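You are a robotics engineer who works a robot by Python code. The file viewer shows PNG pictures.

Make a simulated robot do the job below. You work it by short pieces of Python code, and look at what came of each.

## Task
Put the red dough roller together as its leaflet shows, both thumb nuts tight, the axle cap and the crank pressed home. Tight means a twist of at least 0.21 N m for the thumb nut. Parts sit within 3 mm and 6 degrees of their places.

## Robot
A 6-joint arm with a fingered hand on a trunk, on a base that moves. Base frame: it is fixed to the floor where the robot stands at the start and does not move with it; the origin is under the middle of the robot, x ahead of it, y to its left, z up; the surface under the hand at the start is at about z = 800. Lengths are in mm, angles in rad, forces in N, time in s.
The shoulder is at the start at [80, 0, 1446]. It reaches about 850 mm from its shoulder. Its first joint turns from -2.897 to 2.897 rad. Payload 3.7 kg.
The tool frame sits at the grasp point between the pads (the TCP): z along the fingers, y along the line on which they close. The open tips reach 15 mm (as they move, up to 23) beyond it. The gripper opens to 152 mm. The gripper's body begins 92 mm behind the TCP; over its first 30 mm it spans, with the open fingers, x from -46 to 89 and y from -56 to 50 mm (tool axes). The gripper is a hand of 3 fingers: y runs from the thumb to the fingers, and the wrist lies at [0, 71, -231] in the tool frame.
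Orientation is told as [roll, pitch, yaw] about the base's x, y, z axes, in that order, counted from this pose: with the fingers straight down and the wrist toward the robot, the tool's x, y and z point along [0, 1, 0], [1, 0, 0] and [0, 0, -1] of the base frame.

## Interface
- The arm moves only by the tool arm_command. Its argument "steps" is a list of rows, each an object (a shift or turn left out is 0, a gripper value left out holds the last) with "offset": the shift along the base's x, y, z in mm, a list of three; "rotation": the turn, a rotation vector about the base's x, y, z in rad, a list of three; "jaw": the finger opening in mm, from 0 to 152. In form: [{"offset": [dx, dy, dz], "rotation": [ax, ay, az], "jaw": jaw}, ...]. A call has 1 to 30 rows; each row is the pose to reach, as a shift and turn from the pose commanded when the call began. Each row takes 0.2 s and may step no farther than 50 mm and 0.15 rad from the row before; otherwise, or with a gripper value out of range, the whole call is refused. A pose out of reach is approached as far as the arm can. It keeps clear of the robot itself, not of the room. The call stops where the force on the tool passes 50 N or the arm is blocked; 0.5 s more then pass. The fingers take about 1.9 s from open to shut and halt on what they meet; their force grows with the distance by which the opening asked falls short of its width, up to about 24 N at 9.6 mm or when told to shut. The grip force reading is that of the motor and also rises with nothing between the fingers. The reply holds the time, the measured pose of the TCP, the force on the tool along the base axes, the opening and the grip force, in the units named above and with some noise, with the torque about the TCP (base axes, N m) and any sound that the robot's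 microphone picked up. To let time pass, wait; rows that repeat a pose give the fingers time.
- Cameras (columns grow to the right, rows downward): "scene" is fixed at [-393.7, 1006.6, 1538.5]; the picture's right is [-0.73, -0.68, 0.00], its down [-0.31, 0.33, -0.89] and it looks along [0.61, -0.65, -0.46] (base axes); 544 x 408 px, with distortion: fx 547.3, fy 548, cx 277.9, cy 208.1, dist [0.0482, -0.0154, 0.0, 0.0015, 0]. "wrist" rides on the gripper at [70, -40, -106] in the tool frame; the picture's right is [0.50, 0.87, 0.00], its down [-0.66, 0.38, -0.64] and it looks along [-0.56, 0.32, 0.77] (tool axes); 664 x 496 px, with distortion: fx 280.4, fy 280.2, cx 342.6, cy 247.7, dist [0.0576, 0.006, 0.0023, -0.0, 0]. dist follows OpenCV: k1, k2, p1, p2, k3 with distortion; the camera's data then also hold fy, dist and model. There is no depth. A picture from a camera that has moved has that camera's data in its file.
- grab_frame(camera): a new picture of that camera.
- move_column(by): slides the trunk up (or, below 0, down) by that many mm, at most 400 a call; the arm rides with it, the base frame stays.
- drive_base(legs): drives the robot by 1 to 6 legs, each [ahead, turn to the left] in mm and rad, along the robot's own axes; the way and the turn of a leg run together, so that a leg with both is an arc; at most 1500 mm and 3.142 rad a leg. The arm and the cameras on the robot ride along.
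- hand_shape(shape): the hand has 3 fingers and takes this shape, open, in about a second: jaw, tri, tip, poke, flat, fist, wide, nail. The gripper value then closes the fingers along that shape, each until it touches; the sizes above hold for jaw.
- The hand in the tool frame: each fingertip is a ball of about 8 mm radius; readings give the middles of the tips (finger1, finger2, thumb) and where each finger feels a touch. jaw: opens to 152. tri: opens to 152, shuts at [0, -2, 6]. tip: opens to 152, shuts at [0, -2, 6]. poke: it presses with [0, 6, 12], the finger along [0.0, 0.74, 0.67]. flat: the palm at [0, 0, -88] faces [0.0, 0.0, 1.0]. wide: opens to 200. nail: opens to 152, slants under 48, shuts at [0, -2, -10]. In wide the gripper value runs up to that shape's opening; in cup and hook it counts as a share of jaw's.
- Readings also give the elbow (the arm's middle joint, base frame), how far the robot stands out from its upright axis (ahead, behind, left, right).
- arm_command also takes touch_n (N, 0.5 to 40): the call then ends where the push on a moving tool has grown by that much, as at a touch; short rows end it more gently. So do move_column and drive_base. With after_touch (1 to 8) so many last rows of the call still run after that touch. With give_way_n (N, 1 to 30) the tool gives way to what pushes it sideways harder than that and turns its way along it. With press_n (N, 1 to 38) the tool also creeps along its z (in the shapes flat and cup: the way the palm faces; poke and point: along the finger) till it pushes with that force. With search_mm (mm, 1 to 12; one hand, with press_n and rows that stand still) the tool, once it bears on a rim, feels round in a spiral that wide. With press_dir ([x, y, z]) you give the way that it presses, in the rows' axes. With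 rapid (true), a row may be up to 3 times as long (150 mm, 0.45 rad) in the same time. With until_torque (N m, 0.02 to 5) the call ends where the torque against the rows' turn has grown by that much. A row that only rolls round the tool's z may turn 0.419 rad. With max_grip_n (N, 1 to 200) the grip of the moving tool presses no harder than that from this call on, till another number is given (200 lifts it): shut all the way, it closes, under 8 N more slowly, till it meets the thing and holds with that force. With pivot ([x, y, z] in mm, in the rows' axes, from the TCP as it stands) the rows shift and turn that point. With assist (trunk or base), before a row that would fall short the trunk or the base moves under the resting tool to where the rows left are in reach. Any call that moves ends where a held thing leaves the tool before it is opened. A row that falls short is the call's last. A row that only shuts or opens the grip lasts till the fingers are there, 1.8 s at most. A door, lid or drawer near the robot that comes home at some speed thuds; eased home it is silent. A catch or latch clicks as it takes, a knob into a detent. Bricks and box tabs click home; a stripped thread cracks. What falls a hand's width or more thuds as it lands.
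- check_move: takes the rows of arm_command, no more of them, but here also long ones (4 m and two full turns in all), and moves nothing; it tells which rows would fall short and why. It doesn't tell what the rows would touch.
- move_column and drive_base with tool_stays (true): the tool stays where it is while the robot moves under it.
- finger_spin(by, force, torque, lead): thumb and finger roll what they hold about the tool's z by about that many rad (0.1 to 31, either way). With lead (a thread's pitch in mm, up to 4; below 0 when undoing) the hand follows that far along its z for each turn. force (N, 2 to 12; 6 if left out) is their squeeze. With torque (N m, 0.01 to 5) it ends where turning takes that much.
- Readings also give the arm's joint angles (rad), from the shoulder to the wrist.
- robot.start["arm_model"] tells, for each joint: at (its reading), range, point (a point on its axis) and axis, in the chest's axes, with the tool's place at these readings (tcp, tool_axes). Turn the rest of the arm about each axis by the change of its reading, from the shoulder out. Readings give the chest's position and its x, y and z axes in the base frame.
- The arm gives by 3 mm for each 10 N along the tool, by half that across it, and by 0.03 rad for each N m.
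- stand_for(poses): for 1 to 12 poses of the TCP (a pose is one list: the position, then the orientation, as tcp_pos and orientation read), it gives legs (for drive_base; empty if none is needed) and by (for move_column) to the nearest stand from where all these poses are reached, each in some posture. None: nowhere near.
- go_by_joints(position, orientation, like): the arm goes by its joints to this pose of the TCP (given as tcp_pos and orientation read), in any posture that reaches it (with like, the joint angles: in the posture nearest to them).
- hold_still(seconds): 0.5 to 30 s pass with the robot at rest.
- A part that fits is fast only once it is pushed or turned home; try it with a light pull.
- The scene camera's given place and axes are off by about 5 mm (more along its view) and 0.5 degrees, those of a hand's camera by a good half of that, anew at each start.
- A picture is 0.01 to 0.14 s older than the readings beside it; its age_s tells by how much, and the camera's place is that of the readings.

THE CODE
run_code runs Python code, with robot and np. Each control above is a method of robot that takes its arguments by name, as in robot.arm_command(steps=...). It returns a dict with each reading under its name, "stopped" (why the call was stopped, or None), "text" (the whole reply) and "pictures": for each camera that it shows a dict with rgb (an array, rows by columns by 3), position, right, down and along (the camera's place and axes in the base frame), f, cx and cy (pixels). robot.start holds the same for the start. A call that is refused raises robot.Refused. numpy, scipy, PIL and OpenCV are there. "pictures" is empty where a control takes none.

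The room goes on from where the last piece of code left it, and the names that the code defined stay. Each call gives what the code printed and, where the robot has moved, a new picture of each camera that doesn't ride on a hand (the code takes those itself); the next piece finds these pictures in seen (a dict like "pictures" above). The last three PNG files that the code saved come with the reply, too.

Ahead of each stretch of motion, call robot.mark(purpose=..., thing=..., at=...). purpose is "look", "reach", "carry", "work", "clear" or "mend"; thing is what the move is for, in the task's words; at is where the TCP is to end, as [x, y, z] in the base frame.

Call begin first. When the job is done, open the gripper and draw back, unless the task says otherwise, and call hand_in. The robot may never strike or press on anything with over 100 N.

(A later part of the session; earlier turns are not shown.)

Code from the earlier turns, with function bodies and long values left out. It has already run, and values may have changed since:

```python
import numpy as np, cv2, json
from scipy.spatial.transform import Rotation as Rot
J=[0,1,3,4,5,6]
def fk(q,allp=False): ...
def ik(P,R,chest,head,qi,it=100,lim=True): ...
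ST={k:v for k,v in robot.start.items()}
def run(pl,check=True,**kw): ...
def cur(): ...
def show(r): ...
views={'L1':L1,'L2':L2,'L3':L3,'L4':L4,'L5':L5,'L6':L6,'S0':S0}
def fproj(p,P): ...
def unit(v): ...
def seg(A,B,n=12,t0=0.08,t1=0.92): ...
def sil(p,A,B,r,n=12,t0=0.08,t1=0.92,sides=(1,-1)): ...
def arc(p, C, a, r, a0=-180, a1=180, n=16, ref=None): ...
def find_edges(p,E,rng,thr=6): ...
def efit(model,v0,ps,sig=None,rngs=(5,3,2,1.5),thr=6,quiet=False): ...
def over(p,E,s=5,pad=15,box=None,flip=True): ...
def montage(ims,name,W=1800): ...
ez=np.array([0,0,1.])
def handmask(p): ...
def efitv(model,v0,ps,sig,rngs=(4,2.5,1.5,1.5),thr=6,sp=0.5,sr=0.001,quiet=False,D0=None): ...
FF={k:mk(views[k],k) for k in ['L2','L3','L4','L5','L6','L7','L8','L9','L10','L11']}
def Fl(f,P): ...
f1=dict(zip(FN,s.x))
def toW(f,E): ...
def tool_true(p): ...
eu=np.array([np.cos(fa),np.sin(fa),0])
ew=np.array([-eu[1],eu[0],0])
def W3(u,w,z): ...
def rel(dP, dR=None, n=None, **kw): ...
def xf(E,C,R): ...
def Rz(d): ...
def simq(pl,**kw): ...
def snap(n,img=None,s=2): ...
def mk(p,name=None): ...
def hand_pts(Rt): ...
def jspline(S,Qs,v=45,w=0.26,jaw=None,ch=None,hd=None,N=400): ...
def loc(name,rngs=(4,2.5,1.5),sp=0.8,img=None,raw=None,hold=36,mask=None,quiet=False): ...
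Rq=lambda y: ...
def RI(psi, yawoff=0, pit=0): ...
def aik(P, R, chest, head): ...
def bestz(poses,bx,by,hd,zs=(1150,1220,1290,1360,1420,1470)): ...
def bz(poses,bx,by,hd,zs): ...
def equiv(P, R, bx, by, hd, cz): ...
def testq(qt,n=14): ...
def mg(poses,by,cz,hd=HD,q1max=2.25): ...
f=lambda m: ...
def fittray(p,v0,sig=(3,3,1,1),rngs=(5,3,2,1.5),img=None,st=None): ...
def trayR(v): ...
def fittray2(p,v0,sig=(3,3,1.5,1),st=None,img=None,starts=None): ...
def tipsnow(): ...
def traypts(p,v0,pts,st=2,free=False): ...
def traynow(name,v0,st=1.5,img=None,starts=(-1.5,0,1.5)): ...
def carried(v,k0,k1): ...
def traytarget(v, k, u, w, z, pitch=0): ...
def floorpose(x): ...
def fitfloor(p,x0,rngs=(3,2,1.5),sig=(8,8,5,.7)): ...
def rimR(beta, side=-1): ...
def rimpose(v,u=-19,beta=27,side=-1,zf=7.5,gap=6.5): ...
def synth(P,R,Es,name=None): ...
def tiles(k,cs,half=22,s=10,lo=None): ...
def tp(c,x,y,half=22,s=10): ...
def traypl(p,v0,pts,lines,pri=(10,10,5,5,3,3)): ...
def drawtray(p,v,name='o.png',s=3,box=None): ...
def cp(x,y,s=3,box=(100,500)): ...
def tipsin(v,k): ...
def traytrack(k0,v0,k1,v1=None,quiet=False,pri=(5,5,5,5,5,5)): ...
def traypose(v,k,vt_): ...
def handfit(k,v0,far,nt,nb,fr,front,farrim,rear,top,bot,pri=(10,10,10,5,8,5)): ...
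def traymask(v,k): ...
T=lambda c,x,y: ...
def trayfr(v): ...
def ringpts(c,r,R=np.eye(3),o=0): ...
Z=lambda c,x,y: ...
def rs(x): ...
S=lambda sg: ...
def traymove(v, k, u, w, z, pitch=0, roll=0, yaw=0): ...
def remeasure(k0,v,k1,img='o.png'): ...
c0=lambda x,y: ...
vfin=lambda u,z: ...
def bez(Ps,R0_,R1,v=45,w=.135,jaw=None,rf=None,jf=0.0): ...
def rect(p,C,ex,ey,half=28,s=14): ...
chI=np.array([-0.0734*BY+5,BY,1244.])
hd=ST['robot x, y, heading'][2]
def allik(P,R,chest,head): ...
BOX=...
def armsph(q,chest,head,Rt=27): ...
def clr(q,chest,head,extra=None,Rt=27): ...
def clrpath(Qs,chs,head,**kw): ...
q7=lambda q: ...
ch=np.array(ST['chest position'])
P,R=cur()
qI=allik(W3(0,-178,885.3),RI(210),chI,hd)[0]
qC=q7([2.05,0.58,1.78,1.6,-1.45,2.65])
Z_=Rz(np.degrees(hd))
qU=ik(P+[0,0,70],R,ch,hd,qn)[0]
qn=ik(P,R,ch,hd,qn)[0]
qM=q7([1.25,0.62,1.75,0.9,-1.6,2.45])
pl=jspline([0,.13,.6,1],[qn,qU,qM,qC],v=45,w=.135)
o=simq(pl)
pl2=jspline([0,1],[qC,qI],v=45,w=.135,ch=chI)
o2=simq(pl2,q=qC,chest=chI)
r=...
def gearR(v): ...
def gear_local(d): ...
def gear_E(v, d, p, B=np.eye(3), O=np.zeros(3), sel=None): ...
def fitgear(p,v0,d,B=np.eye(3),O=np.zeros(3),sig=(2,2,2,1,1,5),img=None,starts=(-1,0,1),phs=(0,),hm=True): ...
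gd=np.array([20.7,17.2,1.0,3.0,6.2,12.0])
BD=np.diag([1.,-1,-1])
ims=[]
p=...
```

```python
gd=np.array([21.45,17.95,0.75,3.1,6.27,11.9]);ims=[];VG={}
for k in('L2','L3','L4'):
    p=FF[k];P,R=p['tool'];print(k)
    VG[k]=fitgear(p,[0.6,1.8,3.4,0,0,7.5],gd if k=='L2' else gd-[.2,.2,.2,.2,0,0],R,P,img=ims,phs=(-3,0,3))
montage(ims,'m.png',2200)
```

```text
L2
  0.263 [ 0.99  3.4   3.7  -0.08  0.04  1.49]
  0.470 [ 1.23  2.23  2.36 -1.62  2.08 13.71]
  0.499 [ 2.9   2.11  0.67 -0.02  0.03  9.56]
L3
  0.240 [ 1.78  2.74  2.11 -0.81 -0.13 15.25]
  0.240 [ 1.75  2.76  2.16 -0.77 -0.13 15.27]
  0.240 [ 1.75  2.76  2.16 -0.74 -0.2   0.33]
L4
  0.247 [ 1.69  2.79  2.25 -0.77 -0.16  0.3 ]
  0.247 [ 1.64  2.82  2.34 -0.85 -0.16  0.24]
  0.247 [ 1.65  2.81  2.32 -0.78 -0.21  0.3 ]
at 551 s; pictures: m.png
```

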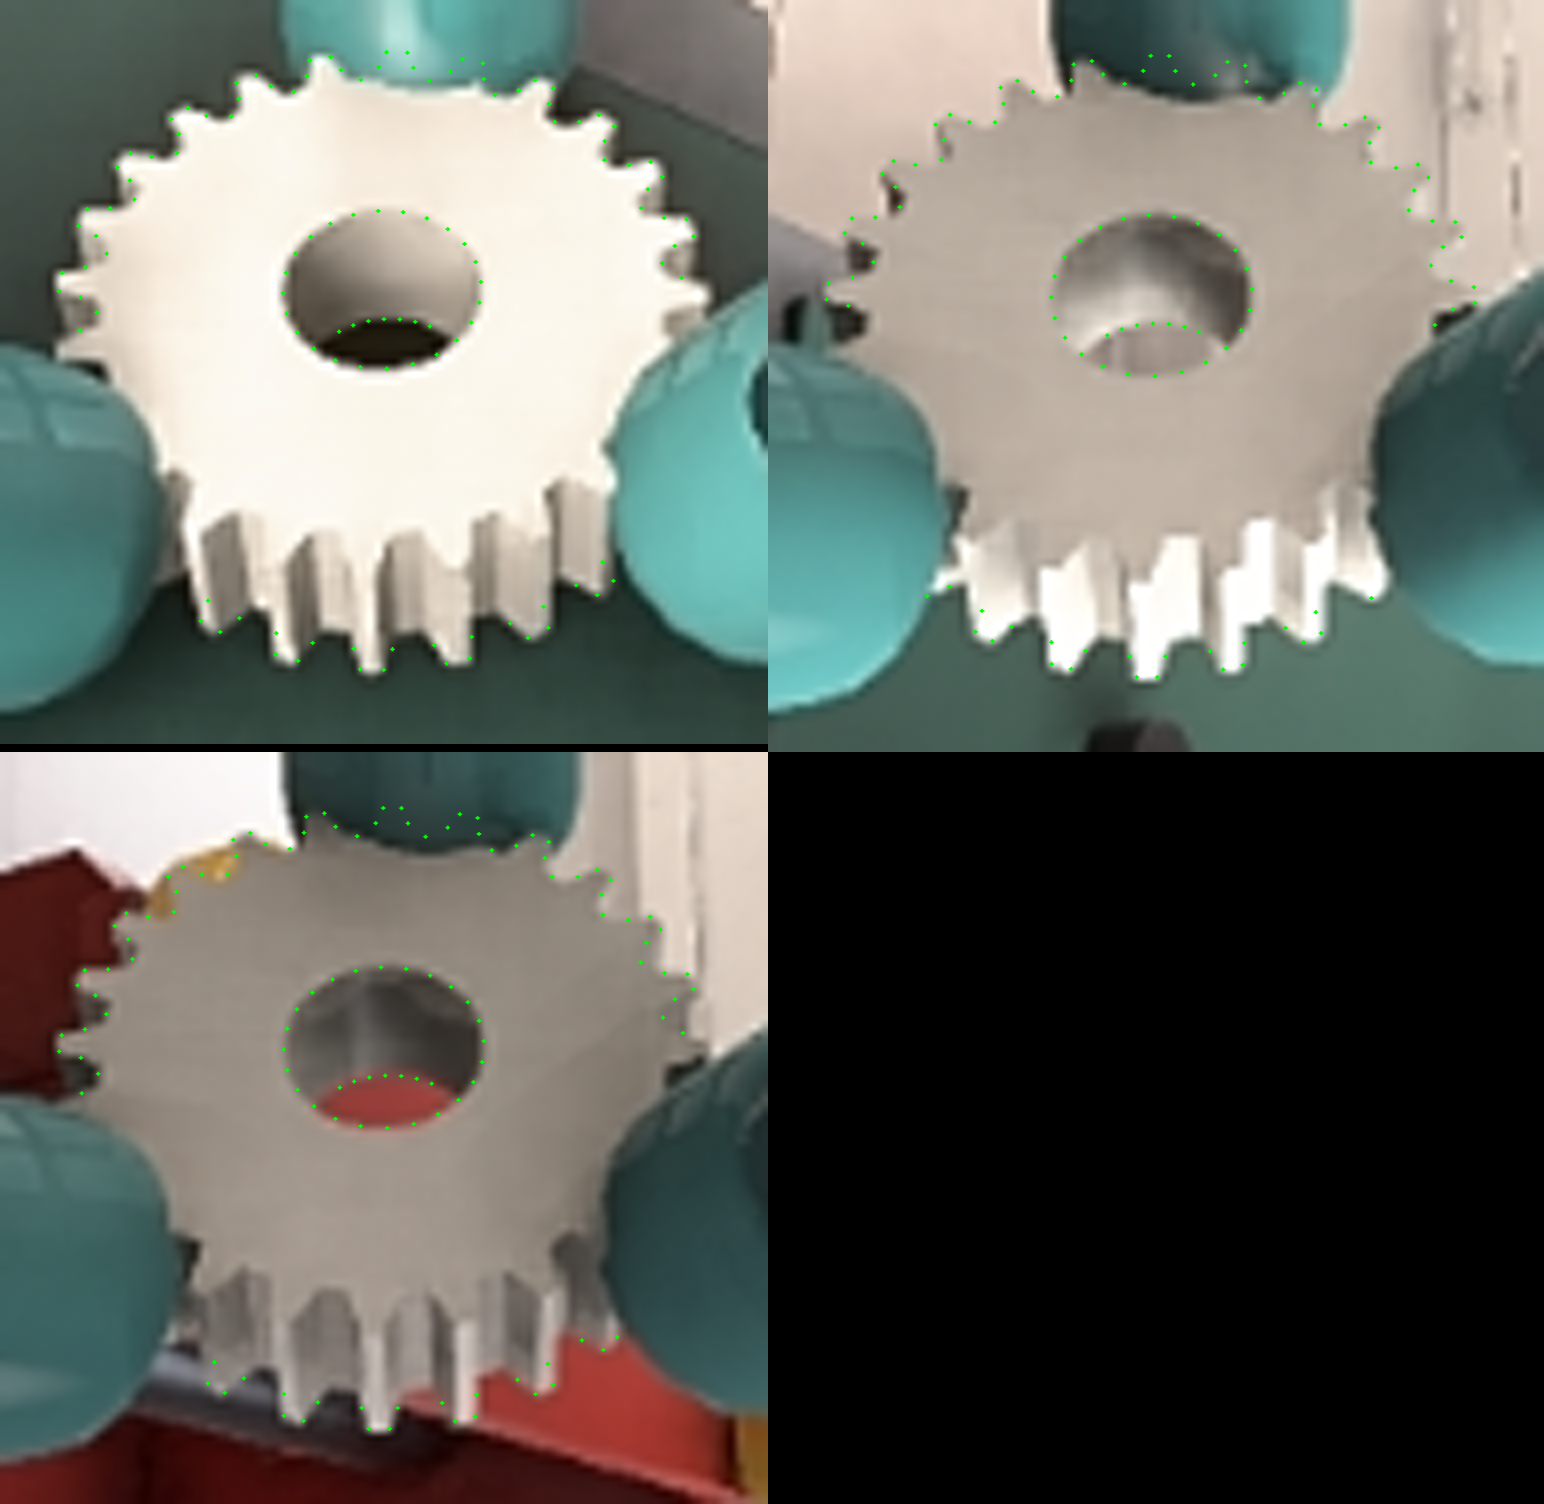

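```python
vg=np.array([1.2,2.9,3.0,-0.4,-0.1,0.3])
def gearpose(vg,psi,u,w,z):
    # tool pose that puts the held gear's OUTER face centre at (u,w,z), axis along +ew
    R=RI(psi)@Rot.from_rotvec(np.radians([vg[3],vg[4],0])).as_matrix().T;return W3(u,w,z)-R@vg[:3],R
ch=np.array(ST['chest position']);hd=ST['robot x, y, heading'][2];P,R=cur();qn=ik(P,R,ch,hd,np.array(ST['joint angles']))[0]
Pt,Rt=gearpose(vg,210,0,-204,885.3);qI=allik(Pt,Rt,ch,hd)[0];print(qI[J])
pl=jspline([0,1],[qn,qI],v=40,w=.135);pl[-1]=(Pt,Rt,None);o=simq(pl);clrpath([x[0] for x in o],ch,hd)
r=run(pl)
snap('L5','w.png')
```

```text
[ 2.15  0.51  0.76  1.9  -1.62  2.42]
max err 0.0 qmin [ 2.06  0.51  0.76  1.62 -1.62  2.42] qmax [ 2.15  0.57  1.73  1.9  -1.46  2.63] elbow zmin [ 213. -626.  963.]
{'frame': (81, 3, 81), 'tray': (107, 8, 81), 'plate': (93, 8, 18), 'table': (72, 8, 18), 'axles': (40, 7, 81)}
t 553.1 stop None Pcam [ 469.82 -511.64  887.9 ] Ocam [ -90.26   29.87 -176.46] P [468.3, -512.2, 887.5] F [-0.1, 0.3, -1.0] T [-0.03, -0.03, 0.01] w 30.3 g 11.6 q [ 2.14  0.51  0.75  1.9  -1.63  2.42] chest [46.6, -610.4, 1245.1]
   > touch: [[17.9, 10.4, 6.5], [-15.5, 10.0, 5.9], [0.7, -16.2, 6.6]]
at 553 s; pictures: scene, w.png
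```

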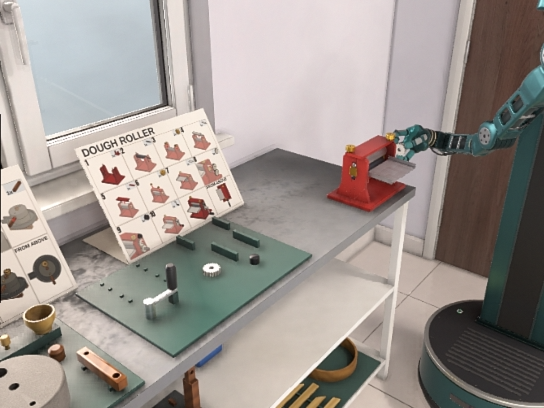

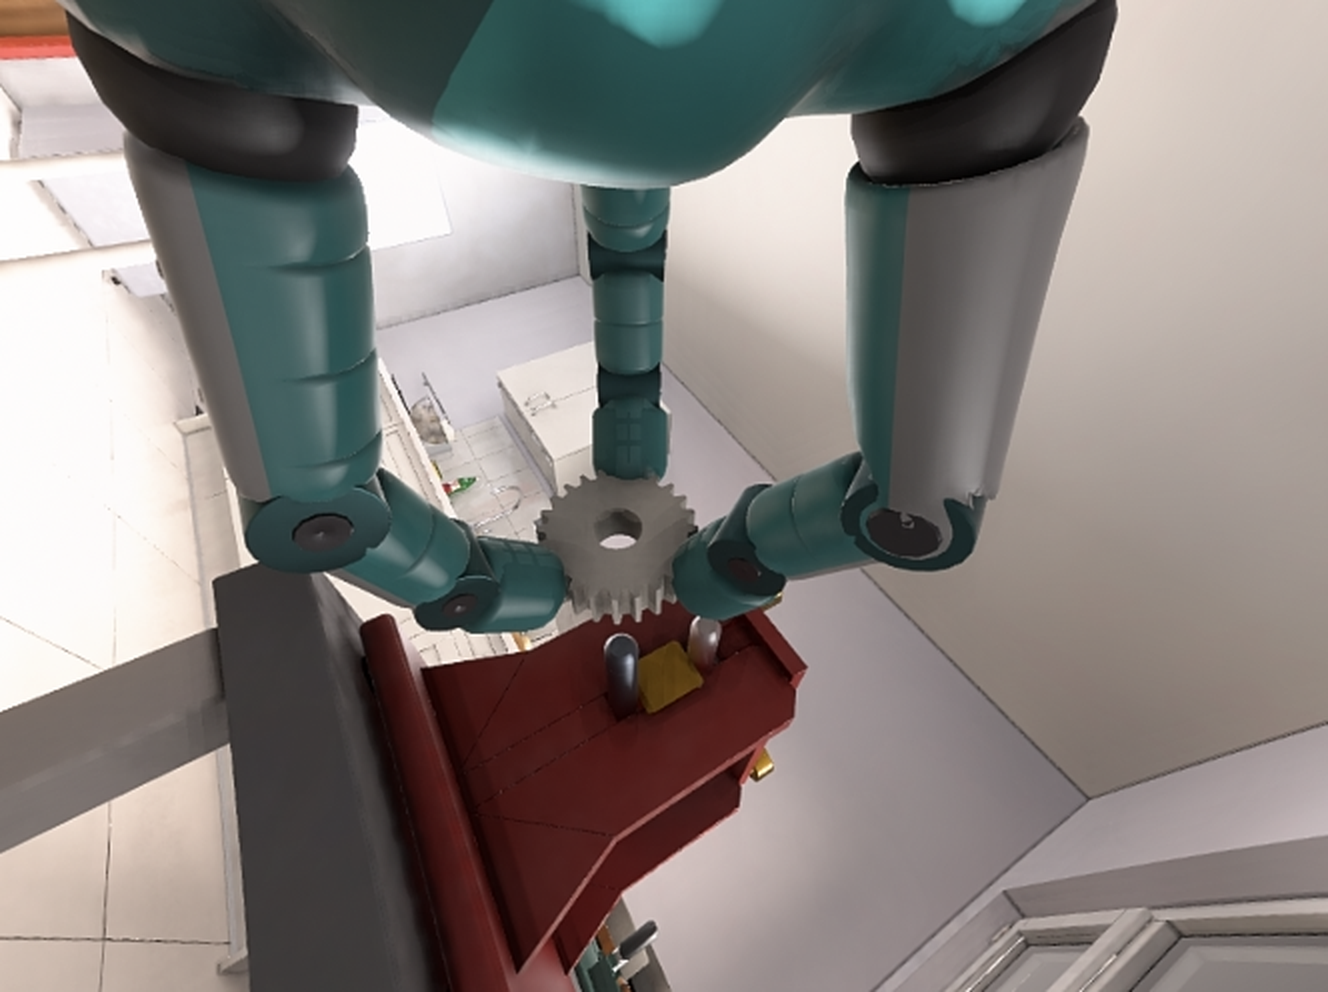

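```python
q=loc('L5',raw=views['L5'],hold=50)
def axle_E(p,u,z,wt,w0=-88,r=6,ch=1.0):
    A=W3(u,w0,z);B=W3(u,wt+ch,z);return np.vstack([sil(p,A,B,r,8,.1,.95),arc(p,W3(u,wt,z),ew,r-ch,-180,180,14),arc(p,B,ew,r,-80,80,7)])
def bright(p,g=2.0):
    q=dict(p);q['rgb']=(255*(p['rgb']/255.)**(1/g)).astype(np.uint8);return q
E=np.vstack([axle_E(q,0,885.3,-139),axle_E(q,0,923.6,-116)])
montage([over(bright(q,1.6),q['E'],s=4),over(bright(q,1.6),E,s=10),over(bright(q,1.6),E[:1]*0+1e5,s=10,box=(290,120,380,200))],'m.png',2000)
Pt,Rt=q['tool'];print('gear outer centre',Fl(f1,Pt+Rt@vg[:3])[0],'axis',(Rt@gearR(vg)[:,2])@np.c_[eu,ew,ez])
```

```text
loc L5 shift [-2.66 -0.1   1.79] n 137 med 0.26 tool in frame [   1.93 -208.45  889.73]
gear outer centre [   0.06 -205.42  887.26] axis [0. 1. 0.]
at 553 s; pictures: m.png
```

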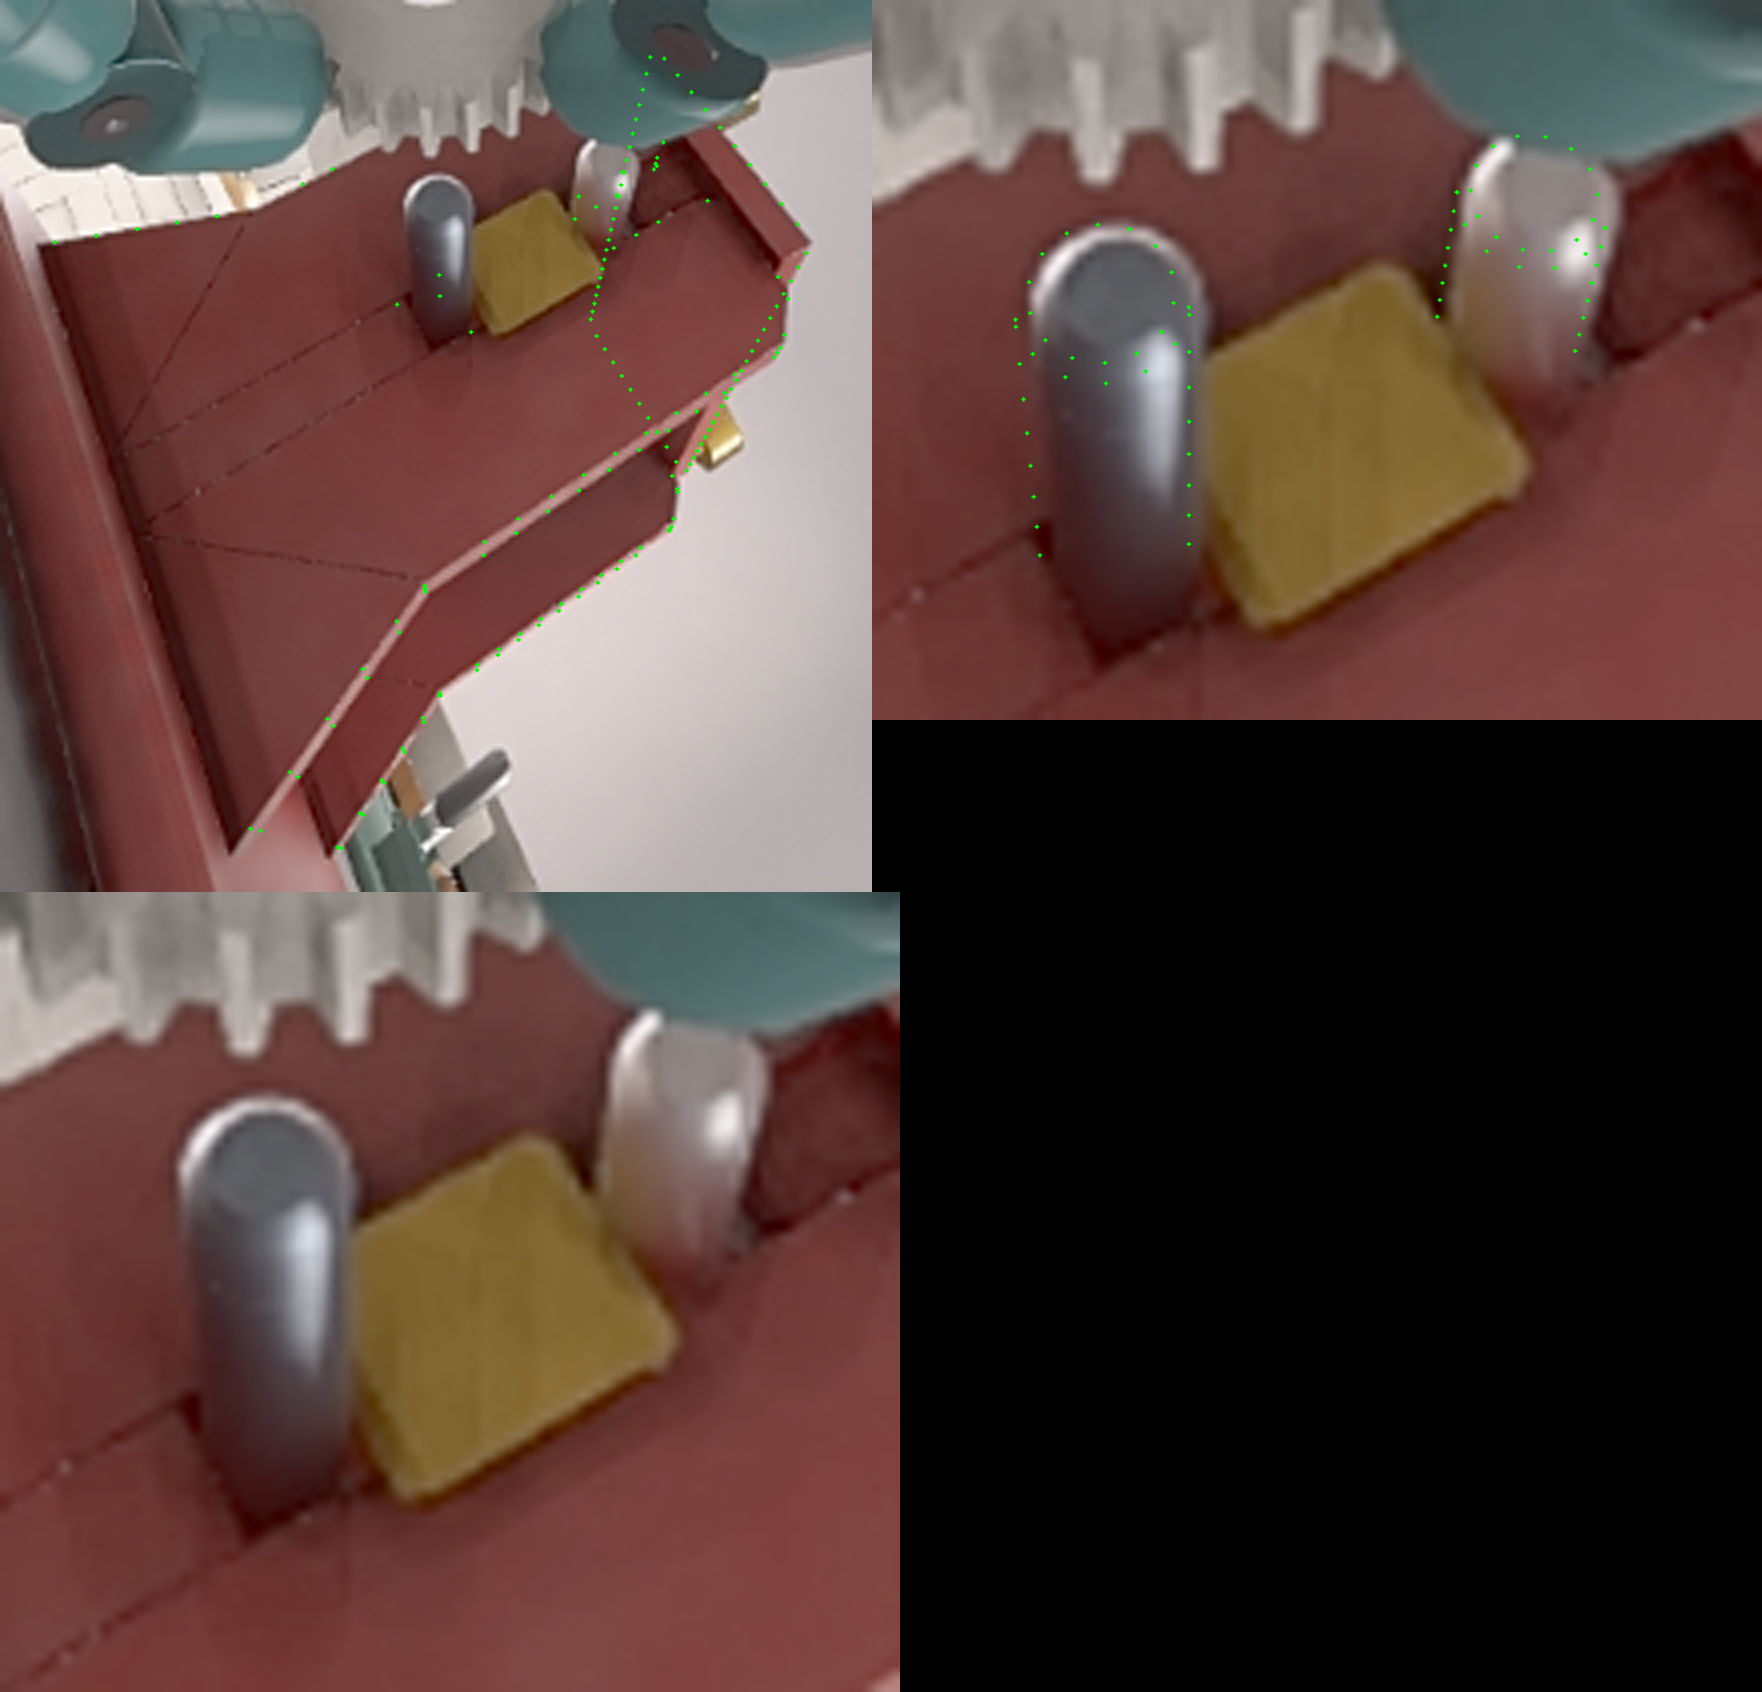

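```python
def side_local():
    f=f1;E=[];wo,wi=f['wo'],f['wi']
    prof=[(f['uf'],f['zb']),(f['ue'],f['zk']),(f['ue'],f['zc']),(f['ut'],f['zt'])]
    for w,sgs in((-wo,(1,-1)),(-wi,(1,)),(wi,(1,)),(wo,(1,))):
        for s in sgs:
            for (a,b),n in zip(zip(prof[:-1],prof[1:]),(8,12,3)):
                E.append(seg((s*a[0],w,a[1]),(s*b[0],w,b[1]),n,.1,.9))
    E+=[seg((-28,-92.8,959.25),(28,-92.8,959.25),8),seg((-28,-92.8,951),(28,-92.8,951),8),seg((28,-92.8,951),(28,-92.8,959.25),2,.3,.7)]
    return np.vstack(E)
SIDE=toW(f1,side_local())
AXN=['u1','z1','t1','u2','z2','t2','ch']
axv=np.array([0,885.3,-139,0,923.6,-116,1.7])
def axle_E(p,u,z,wt,w0=-92,r=6,ch=1.7):
    A=W3(u,w0,z);B=W3(u,wt+ch,z);return np.vstack([sil(p,A,B,r,10,.05,.97),arc(p,W3(u,wt,z),ew,r-ch,100,260,7),arc(p,B,ew,r,110,250,7)])
def sidemodel(x,p): return np.vstack([SIDE,axle_E(p,x[0],x[1],x[2],ch=x[6]),axle_E(p,x[3],x[4],x[5],ch=x[6])])
def discmask(p,C,a,r,th=0,pad=3):
    X=np.vstack([arc(p,C+a*t,a,r,-180,180,24)[:,:3] for t in(0,th)]);M=np.zeros(p['rgb'].shape[:2],np.uint8);cv2.fillConvexPoly(M,cv2.convexHull(fproj(p,X).round().astype(np.int32)),1);return cv2.dilate(M,np.ones((2*pad+1,)*2,np.uint8))
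def fingermask(p):
    P,R=p['tool'];tp_=np.array(ST['fingertips']);H=hand_pts(np.linalg.norm(tp_[:,:2],axis=1).mean())[:54];M=handmask(p)
    for x in H:
        X=P+R@x[:3];d=np.linalg.norm(X-p['position']);u=fproj(p,X)[0]
        if np.abs(u).max()<2000 and (X-p['position'])@p['along']>20: cv2.circle(M,(int(u[0]),int(u[1])),int(280*(x[3]+1.5)/d),1,-1)
    return M
def sloc(name,mask=None,x0=None,sig=(.3,.4,1,.3,.4,1,.3),img=None,model=None,quiet=False):
    model=model or sidemodel;x0=axv if x0 is None else x0
    p=mk(views[name],name);p=dict(p);p['rgb0']=p['rgb'];p['rgb']=bright(p,1.5)['rgb'];p['mask']=fingermask(dict(p,rgb=p['rgb0']))
    if mask is not None: p['mask']=p['mask']|mask(p)
    best=[]
    for d0 in ([0,0,0],[1.5,0,0],[-1.5,0,0],[0,1.5,0],[0,-1.5,0],[0,0,1.5],[0,0,-1.5],[-1.5,0,1.5],[-2.5,0,2.5]):
        x,pp=efitv(model,x0,[p],sig,rngs=(2.5,1.5,1.2),thr=4,sp=1.5,sr=0.002,quiet=True,D0=np.r_[d0,0,0,0]);q=pp[0];E=model(x,q)
        uv,n,ok=find_edges(q,E,1.2,4);d=np.abs(((uv-fproj(q,E[:,:3]))*n).sum(1));best.append((np.mean(np.where(ok,np.minimum(d,.7),.7)),q,x,ok,d))
    best.sort(key=lambda b:b[0])
    if not quiet:
        for c,q,x,ok,d in best[:3]: print('  %.3f'%c,'shift',q['position']-p['position'],'x',x,'n',ok.sum(),'med %.2f'%np.median(d[ok]))
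    c,q,x,ok,d=best[0];q['tool']=tool_true(q);q['x']=x;FF[name]=q;E=model(x,q)
    if img: montage([over(q,E[ok],s=4),over(q,E[len(SIDE):],s=10)],img,2000)
    return q
gm=lambda vg:(lambda p:discmask(p,p['tool'][0]+p['tool'][1]@vg[:3],p['tool'][1][:,2],21.5,12))
q=sloc('L5',gm(vg),img='m.png')
def gearfr(q,vg):
    Pt,Rt=q['tool'];R=Rt@gearR(vg);B=np.c_[eu,ew,ez];ph=np.degrees(np.arctan2(R[:,0]@ez,R[:,0]@eu))%15
    print('gear outer centre',Fl(f1,Pt+Rt@vg[:3])[0],'axis deg (u,z)',np.degrees((R[:,2]@B)[[0,2]]).round(2),'tooth phase %.1f'%ph);return Fl(f1,Pt+Rt@vg[:3])[0]
gearfr(q,vg);v5=fitgear(q,vg,gd-[.1,.1,.1,.1,0,0],q['tool'][1],q['tool'][0])
```

```text
0.322 shift [-2.87 -1.1   1.39] x [   0.26  886.07 -138.2     0.41  923.87 -115.81    1.68] n 176 med 0.18
  0.323 shift [-2.9  -1.11  1.45] x [   0.28  886.05 -138.3     0.41  923.87 -115.8     1.67] n 176 med 0.19
  0.324 shift [-2.89 -1.1   1.42] x [   0.26  886.07 -138.22    0.41  923.87 -115.78    1.68] n 176 med 0.19
gear outer centre [  -0.04 -206.25  886.79] axis deg (u,z) [0.35 0.25] tooth phase 14.8
  0.270 [ 1.14  3.3   3.56 -0.46 -0.78  0.02]
  0.275 [ 1.1   3.33  3.64 -0.43 -0.86  0.06]
  0.277 [ 1.12  3.32  3.61 -0.42 -0.85  0.05]
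at 553 s; pictures: m.png
```

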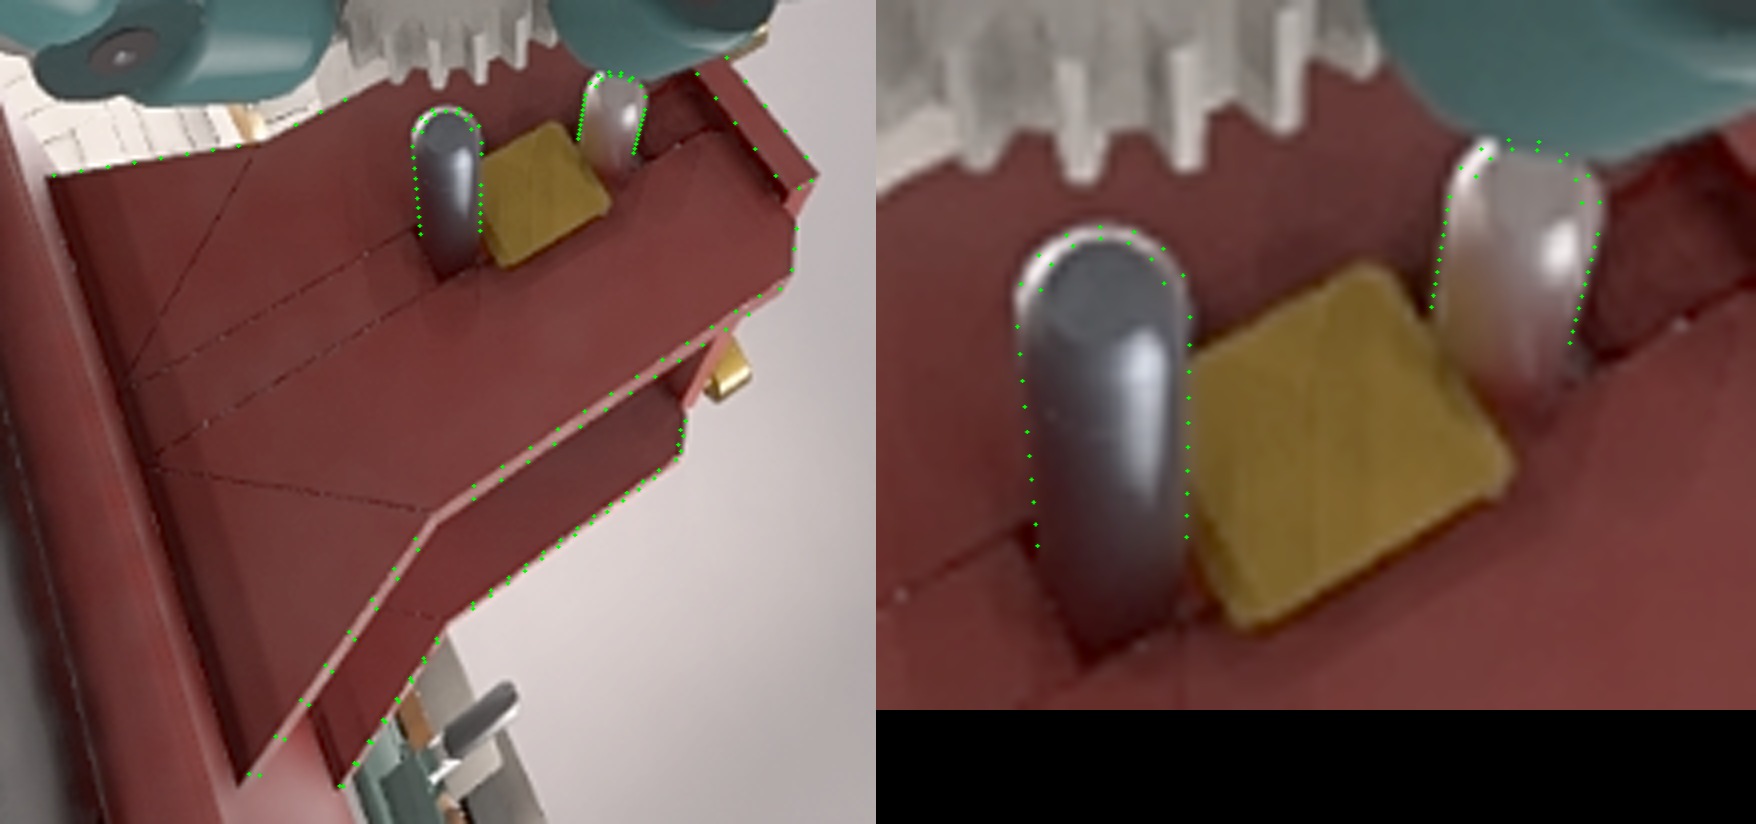

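```python
axv=np.array([0.26,886.0,-138.2,0.35,924.0,-115.8,1.7]);vg=np.array([1.15,3.15,3.3,-0.45,-0.4,0.1])
def gearmove(q,vg,psi,u,w,z):
    P,R=q['tool'];P1,R1=gearpose(vg,psi,u,w,z);dP=P1-P;dR=Rot.from_matrix(R1@R.T).as_rotvec();print('dP (u,w,z)',(dP@np.c_[eu,ew,ez]).round(1),'dR deg',np.degrees(dR).round(2));return dP,dR
dP,dR=gearmove(q,vg,210,axv[0],-155,axv[1])
r=rel(dP,dR,n=5)
snap('L6');q=sloc('L6',gm(vg),sig=(.1,.1,.3,.1,.1,.3,.1),img='m.png');gearfr(q,vg)
```

```text
dP (u,w,z) [ 0.6 51.  -0.7] dR deg [-0.5   0.07  0.15]
t 554.6 stop None Pcam [ 465.47 -460.8   889.9 ] Ocam [ -89.89   29.71 -176.13] P [465.3, -461.8, 890.3] F [-0.1, -0.8, 0.2] T [0.01, 0.03, 0.02] w 30.3 g 11.4 q [ 2.04  0.39  0.97  1.92 -1.5   2.48] chest [46.6, -610.4, 1245.1]
   > touch: [[17.6, 10.0, 5.9], [-16.7, 10.3, 5.6], [-0.8, -16.1, 6.0]]
  0.480 shift [-0.37 -0.97  0.8 ] x [   0.28  886.04 -138.2     0.35  924.   -115.8     1.7 ] n 99 med 0.18
  0.480 shift [-0.36 -0.97  0.78] x [   0.28  886.03 -138.2     0.35  924.   -115.8     1.7 ] n 98 med 0.18
  0.480 shift [-0.37 -0.97  0.79] x [   0.28  886.03 -138.2     0.35  924.   -115.8     1.7 ] n 99 med 0.18
gear outer centre [   1.49 -154.94  887.93] axis deg (u,z) [-0.02  0.03] tooth phase 14.8
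at 555 s; pictures: scene, m.png
```

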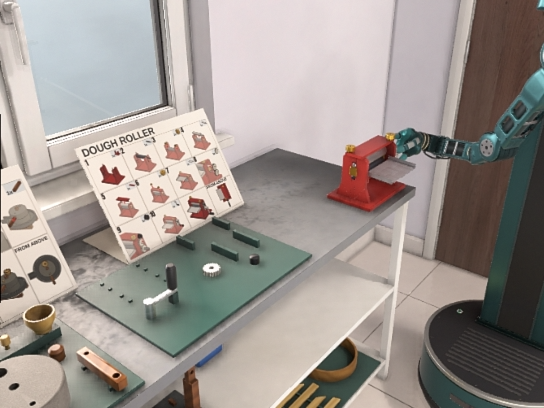

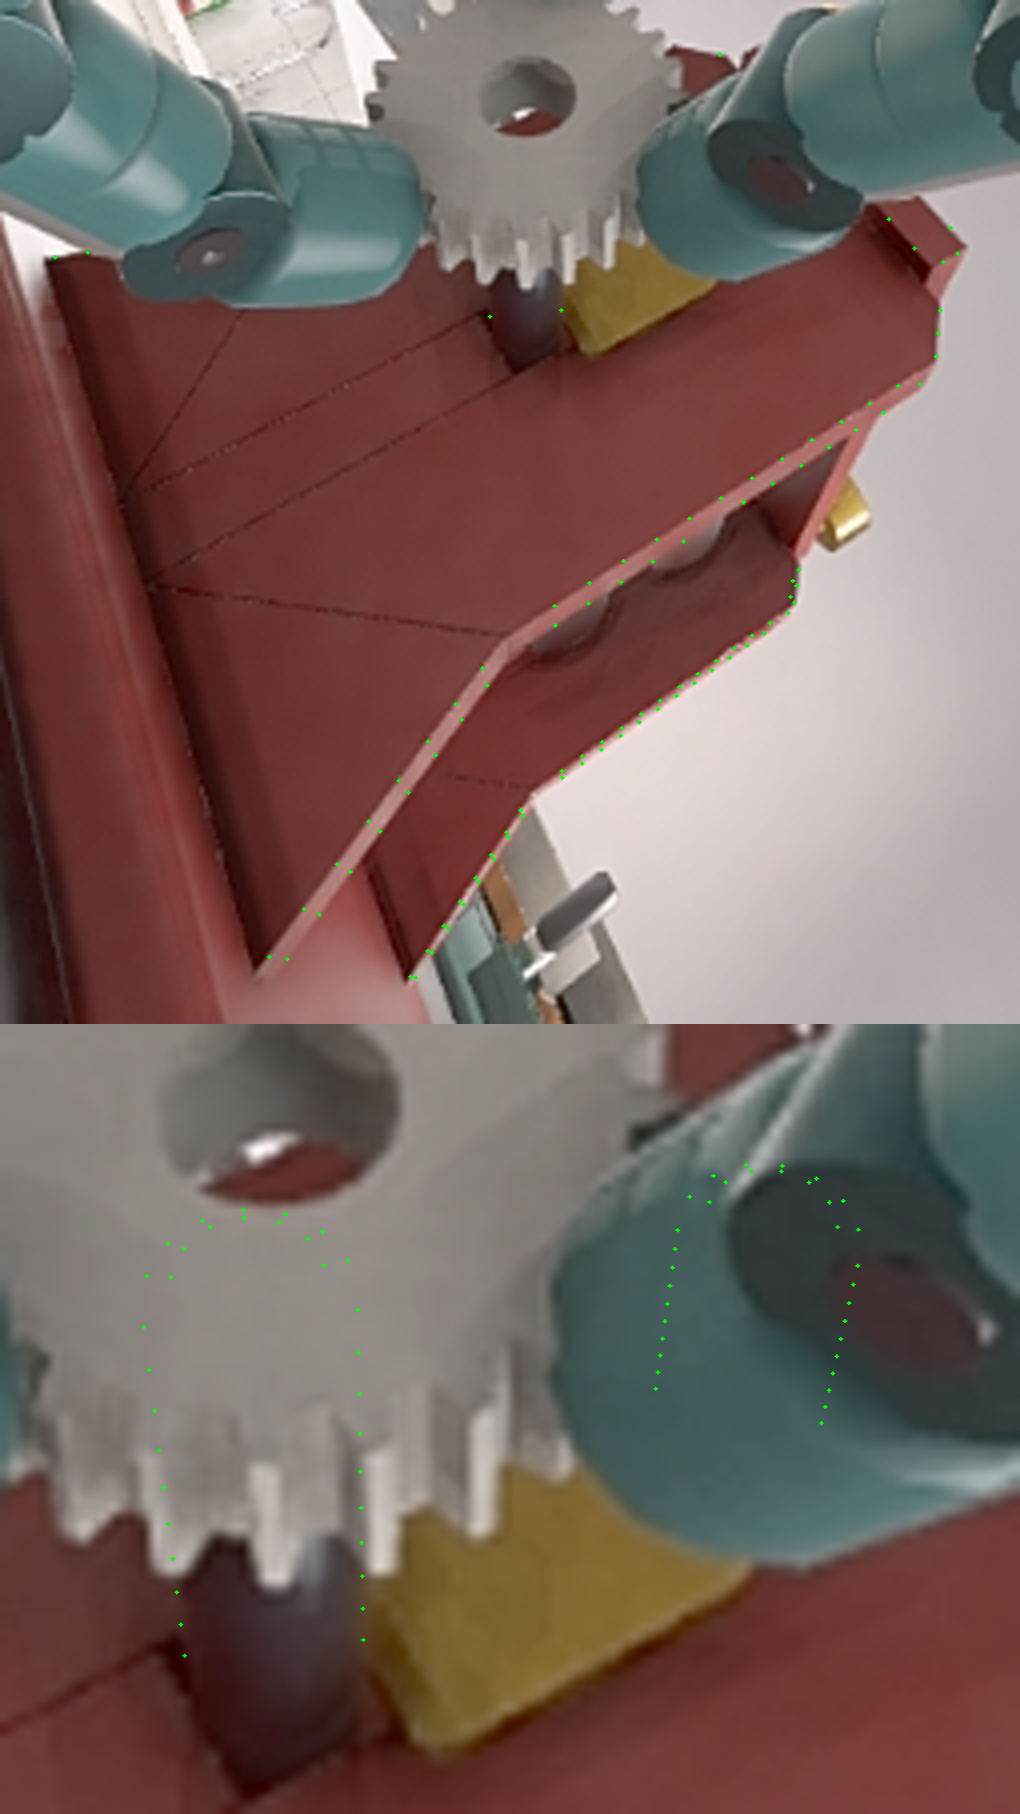

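```python
BF=np.c_[eu,ew,ez]
def Ffr(r=None):
    r=r or ST;print('F (u,w,z)',(np.array(r['contact_force'])@BF).round(1),'T',(np.array(r['wrist_torque'])@BF).round(2))
dP,dR=gearmove(q,vg,210,axv[0],-154,axv[1])
rows=[{'offset':(dP+ew*d).tolist(),'rotation':dR.tolist()} for d in(0,2,5,8,12,16,20)]
r=robot.arm_command(steps=rows,touch_n=4);show(r);Ffr()
snap('L7');q=sloc('L7',gm(vg),sig=(.1,.1,.3,.1,.1,.3,.1),img='m.png');gearfr(q,vg)
```

```text
dP (u,w,z) [-1.2  0.9 -1.9] dR deg [-0.02 -0.13 -0.02]
t 556.5 stop stopped in row 7: the force on the tool changed by as much as was asked; the commanded pose now lies on the row's line, as far along as the tool got Pcam [ 464.27 -448.33  887.84] Ocam [ -89.51   30.07 -175.98] P [463.1, -450.0, 887.0] F [1.0, -0.1, 2.8] T [0.03, 0.01, 0.0] w 29.8 g 12.0 q [ 2.01  0.37  1.    1.92 -1.48  2.47] chest [46.3, -610.5, 1245.2]
   > touch: [[18.3, 9.5, 7.6], [-15.6, 10.0, 5.8], [0.2, -15.7, 6.3]]
   > stopped in row 7: the force on the tool changed by as much as was asked; the commanded pose now lies on the row's line, as far along as the tool got
F (u,w,z) [ 1.  -0.2  2.8] T [0.03 0.01 0.  ]
  0.478 shift [-1.43 -1.11  0.69] x [   0.26  886.   -138.2     0.35  924.   -115.8     1.7 ] n 96 med 0.11
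  0.479 shift [-1.44 -1.09  0.69] x [   0.26  886.   -138.2     0.35  924.   -115.8     1.7 ] n 96 med 0.12
  0.479 shift [-1.43 -1.09  0.7 ] x [   0.26  886.   -138.2     0.35  924.   -115.8     1.7 ] n 96 med 0.12
gear outer centre [   0.08 -142.53  885.71] axis deg (u,z) [-0.  -0.3] tooth phase 0.2
at 556 s; pictures: scene, m.png
```

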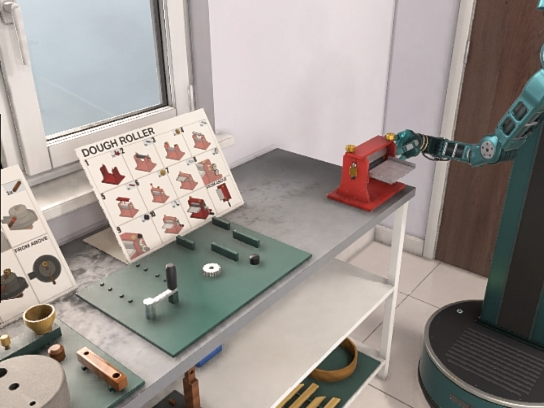

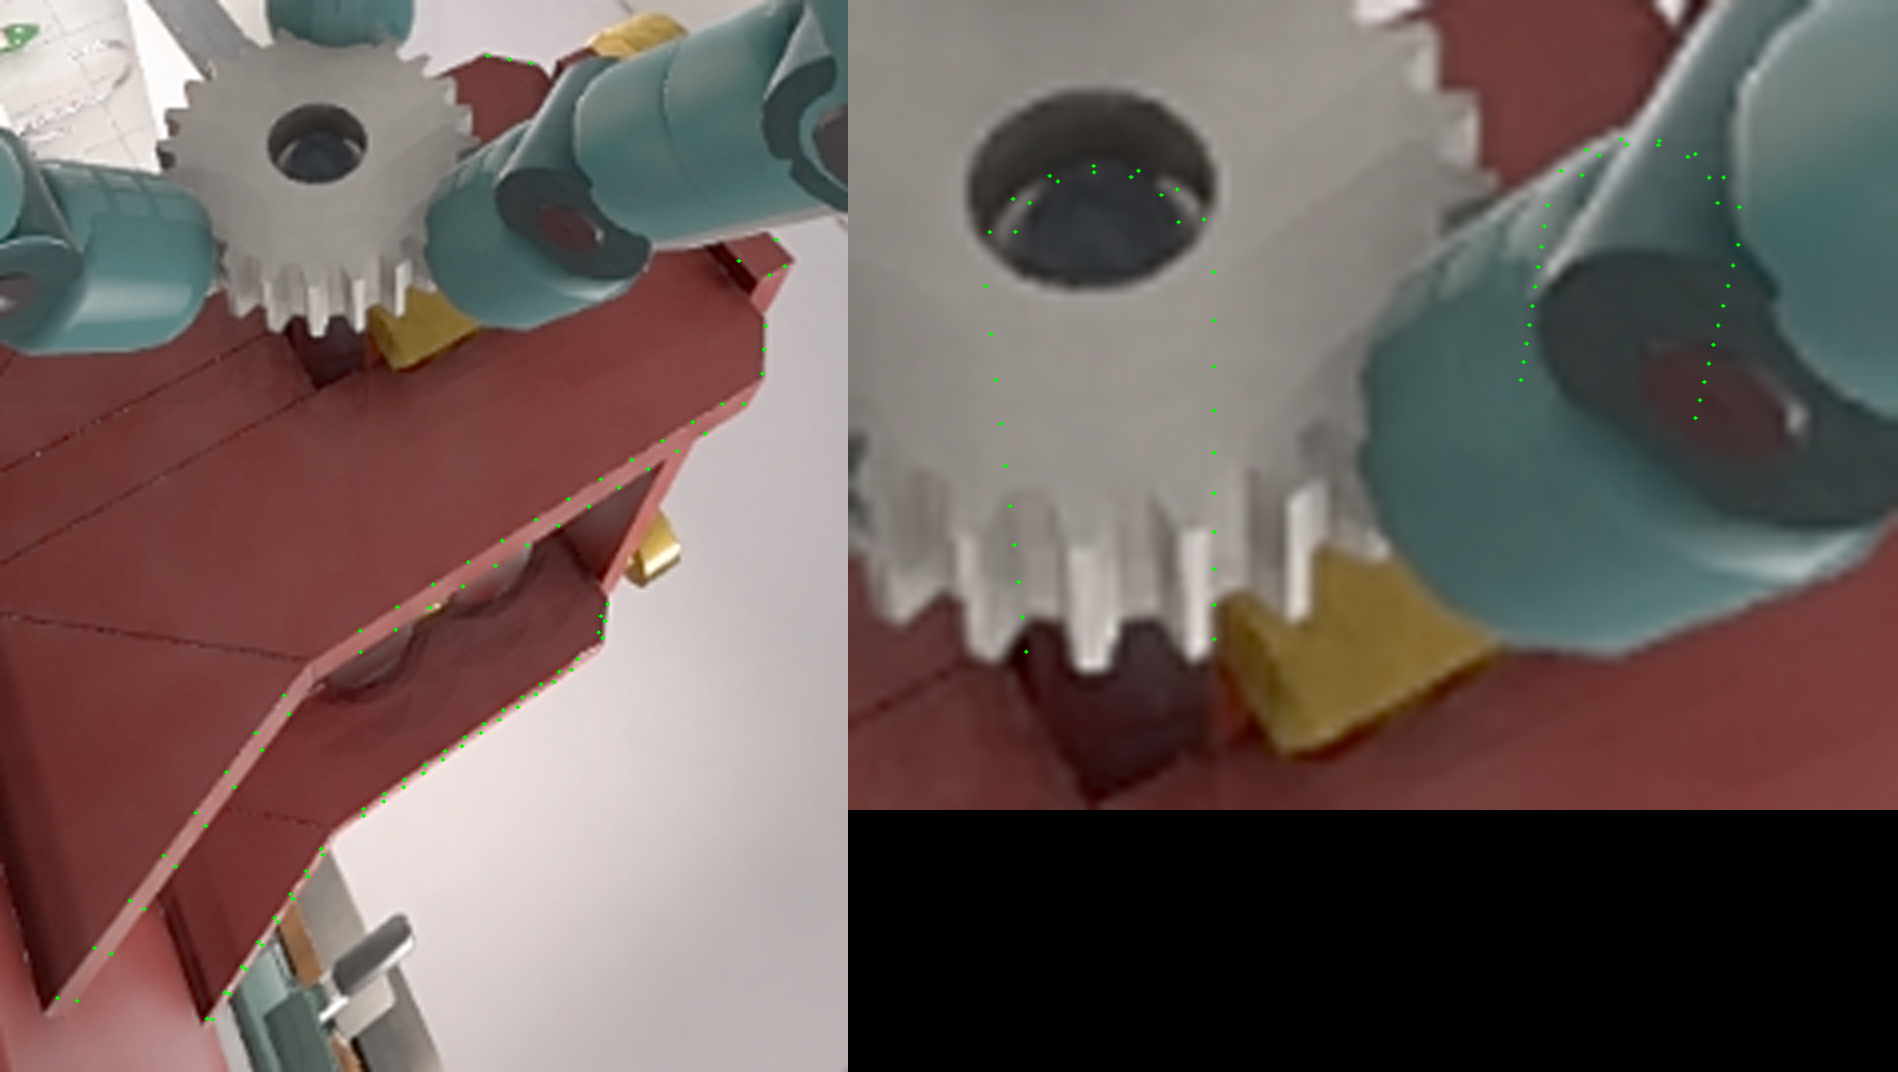

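```python
rows=[{'offset':(ew*d+[0,0,0.5]).tolist()} for d in(4,9,14,19,24,29,34,37,40,42,44)]
r=robot.arm_command(steps=rows,touch_n=7,give_way_n=3);show(r);Ffr()
snap('L8','w.png');q=sloc('L8',gm(vg),sig=(.1,.1,.3,.1,.1,.3,.1),img='m.png');gearfr(q,vg)
```

```text
t 558.9 stop None Pcam [ 461.23 -408.51  886.93] Ocam [ -89.57   30.08 -176.05] P [459.9, -409.3, 886.5] F [-0.3, -4.4, 3.5] T [0.01, 0.01, 0.04] w 31.1 g 11.9 q [ 1.92  0.3   1.1   1.94 -1.37  2.48] chest [48.0, -611.2, 1244.6]
   > touch: [[17.8, 10.8, 5.4], [-15.7, 9.9, 6.1], [-0.5, -16.3, 6.6]]
F (u,w,z) [-0.6 -4.4  3.5] T [0.01 0.01 0.04]
  0.355 shift [-1.25 -0.11  1.16] x [   0.27  886.07 -138.35    0.34  924.01 -116.01    1.62] n 138 med 0.12
  0.355 shift [-1.25 -0.15  1.22] x [   0.29  886.05 -138.09    0.34  924.01 -116.03    1.62] n 138 med 0.13
  0.356 shift [-1.25 -0.15  1.22] x [   0.29  886.05 -138.08    0.34  924.01 -116.02    1.62] n 137 med 0.13
gear outer centre [   0.2  -101.64  885.47] axis deg (u,z) [ 0.05 -0.16] tooth phase 0.1
at 559 s; pictures: scene, w.png
```

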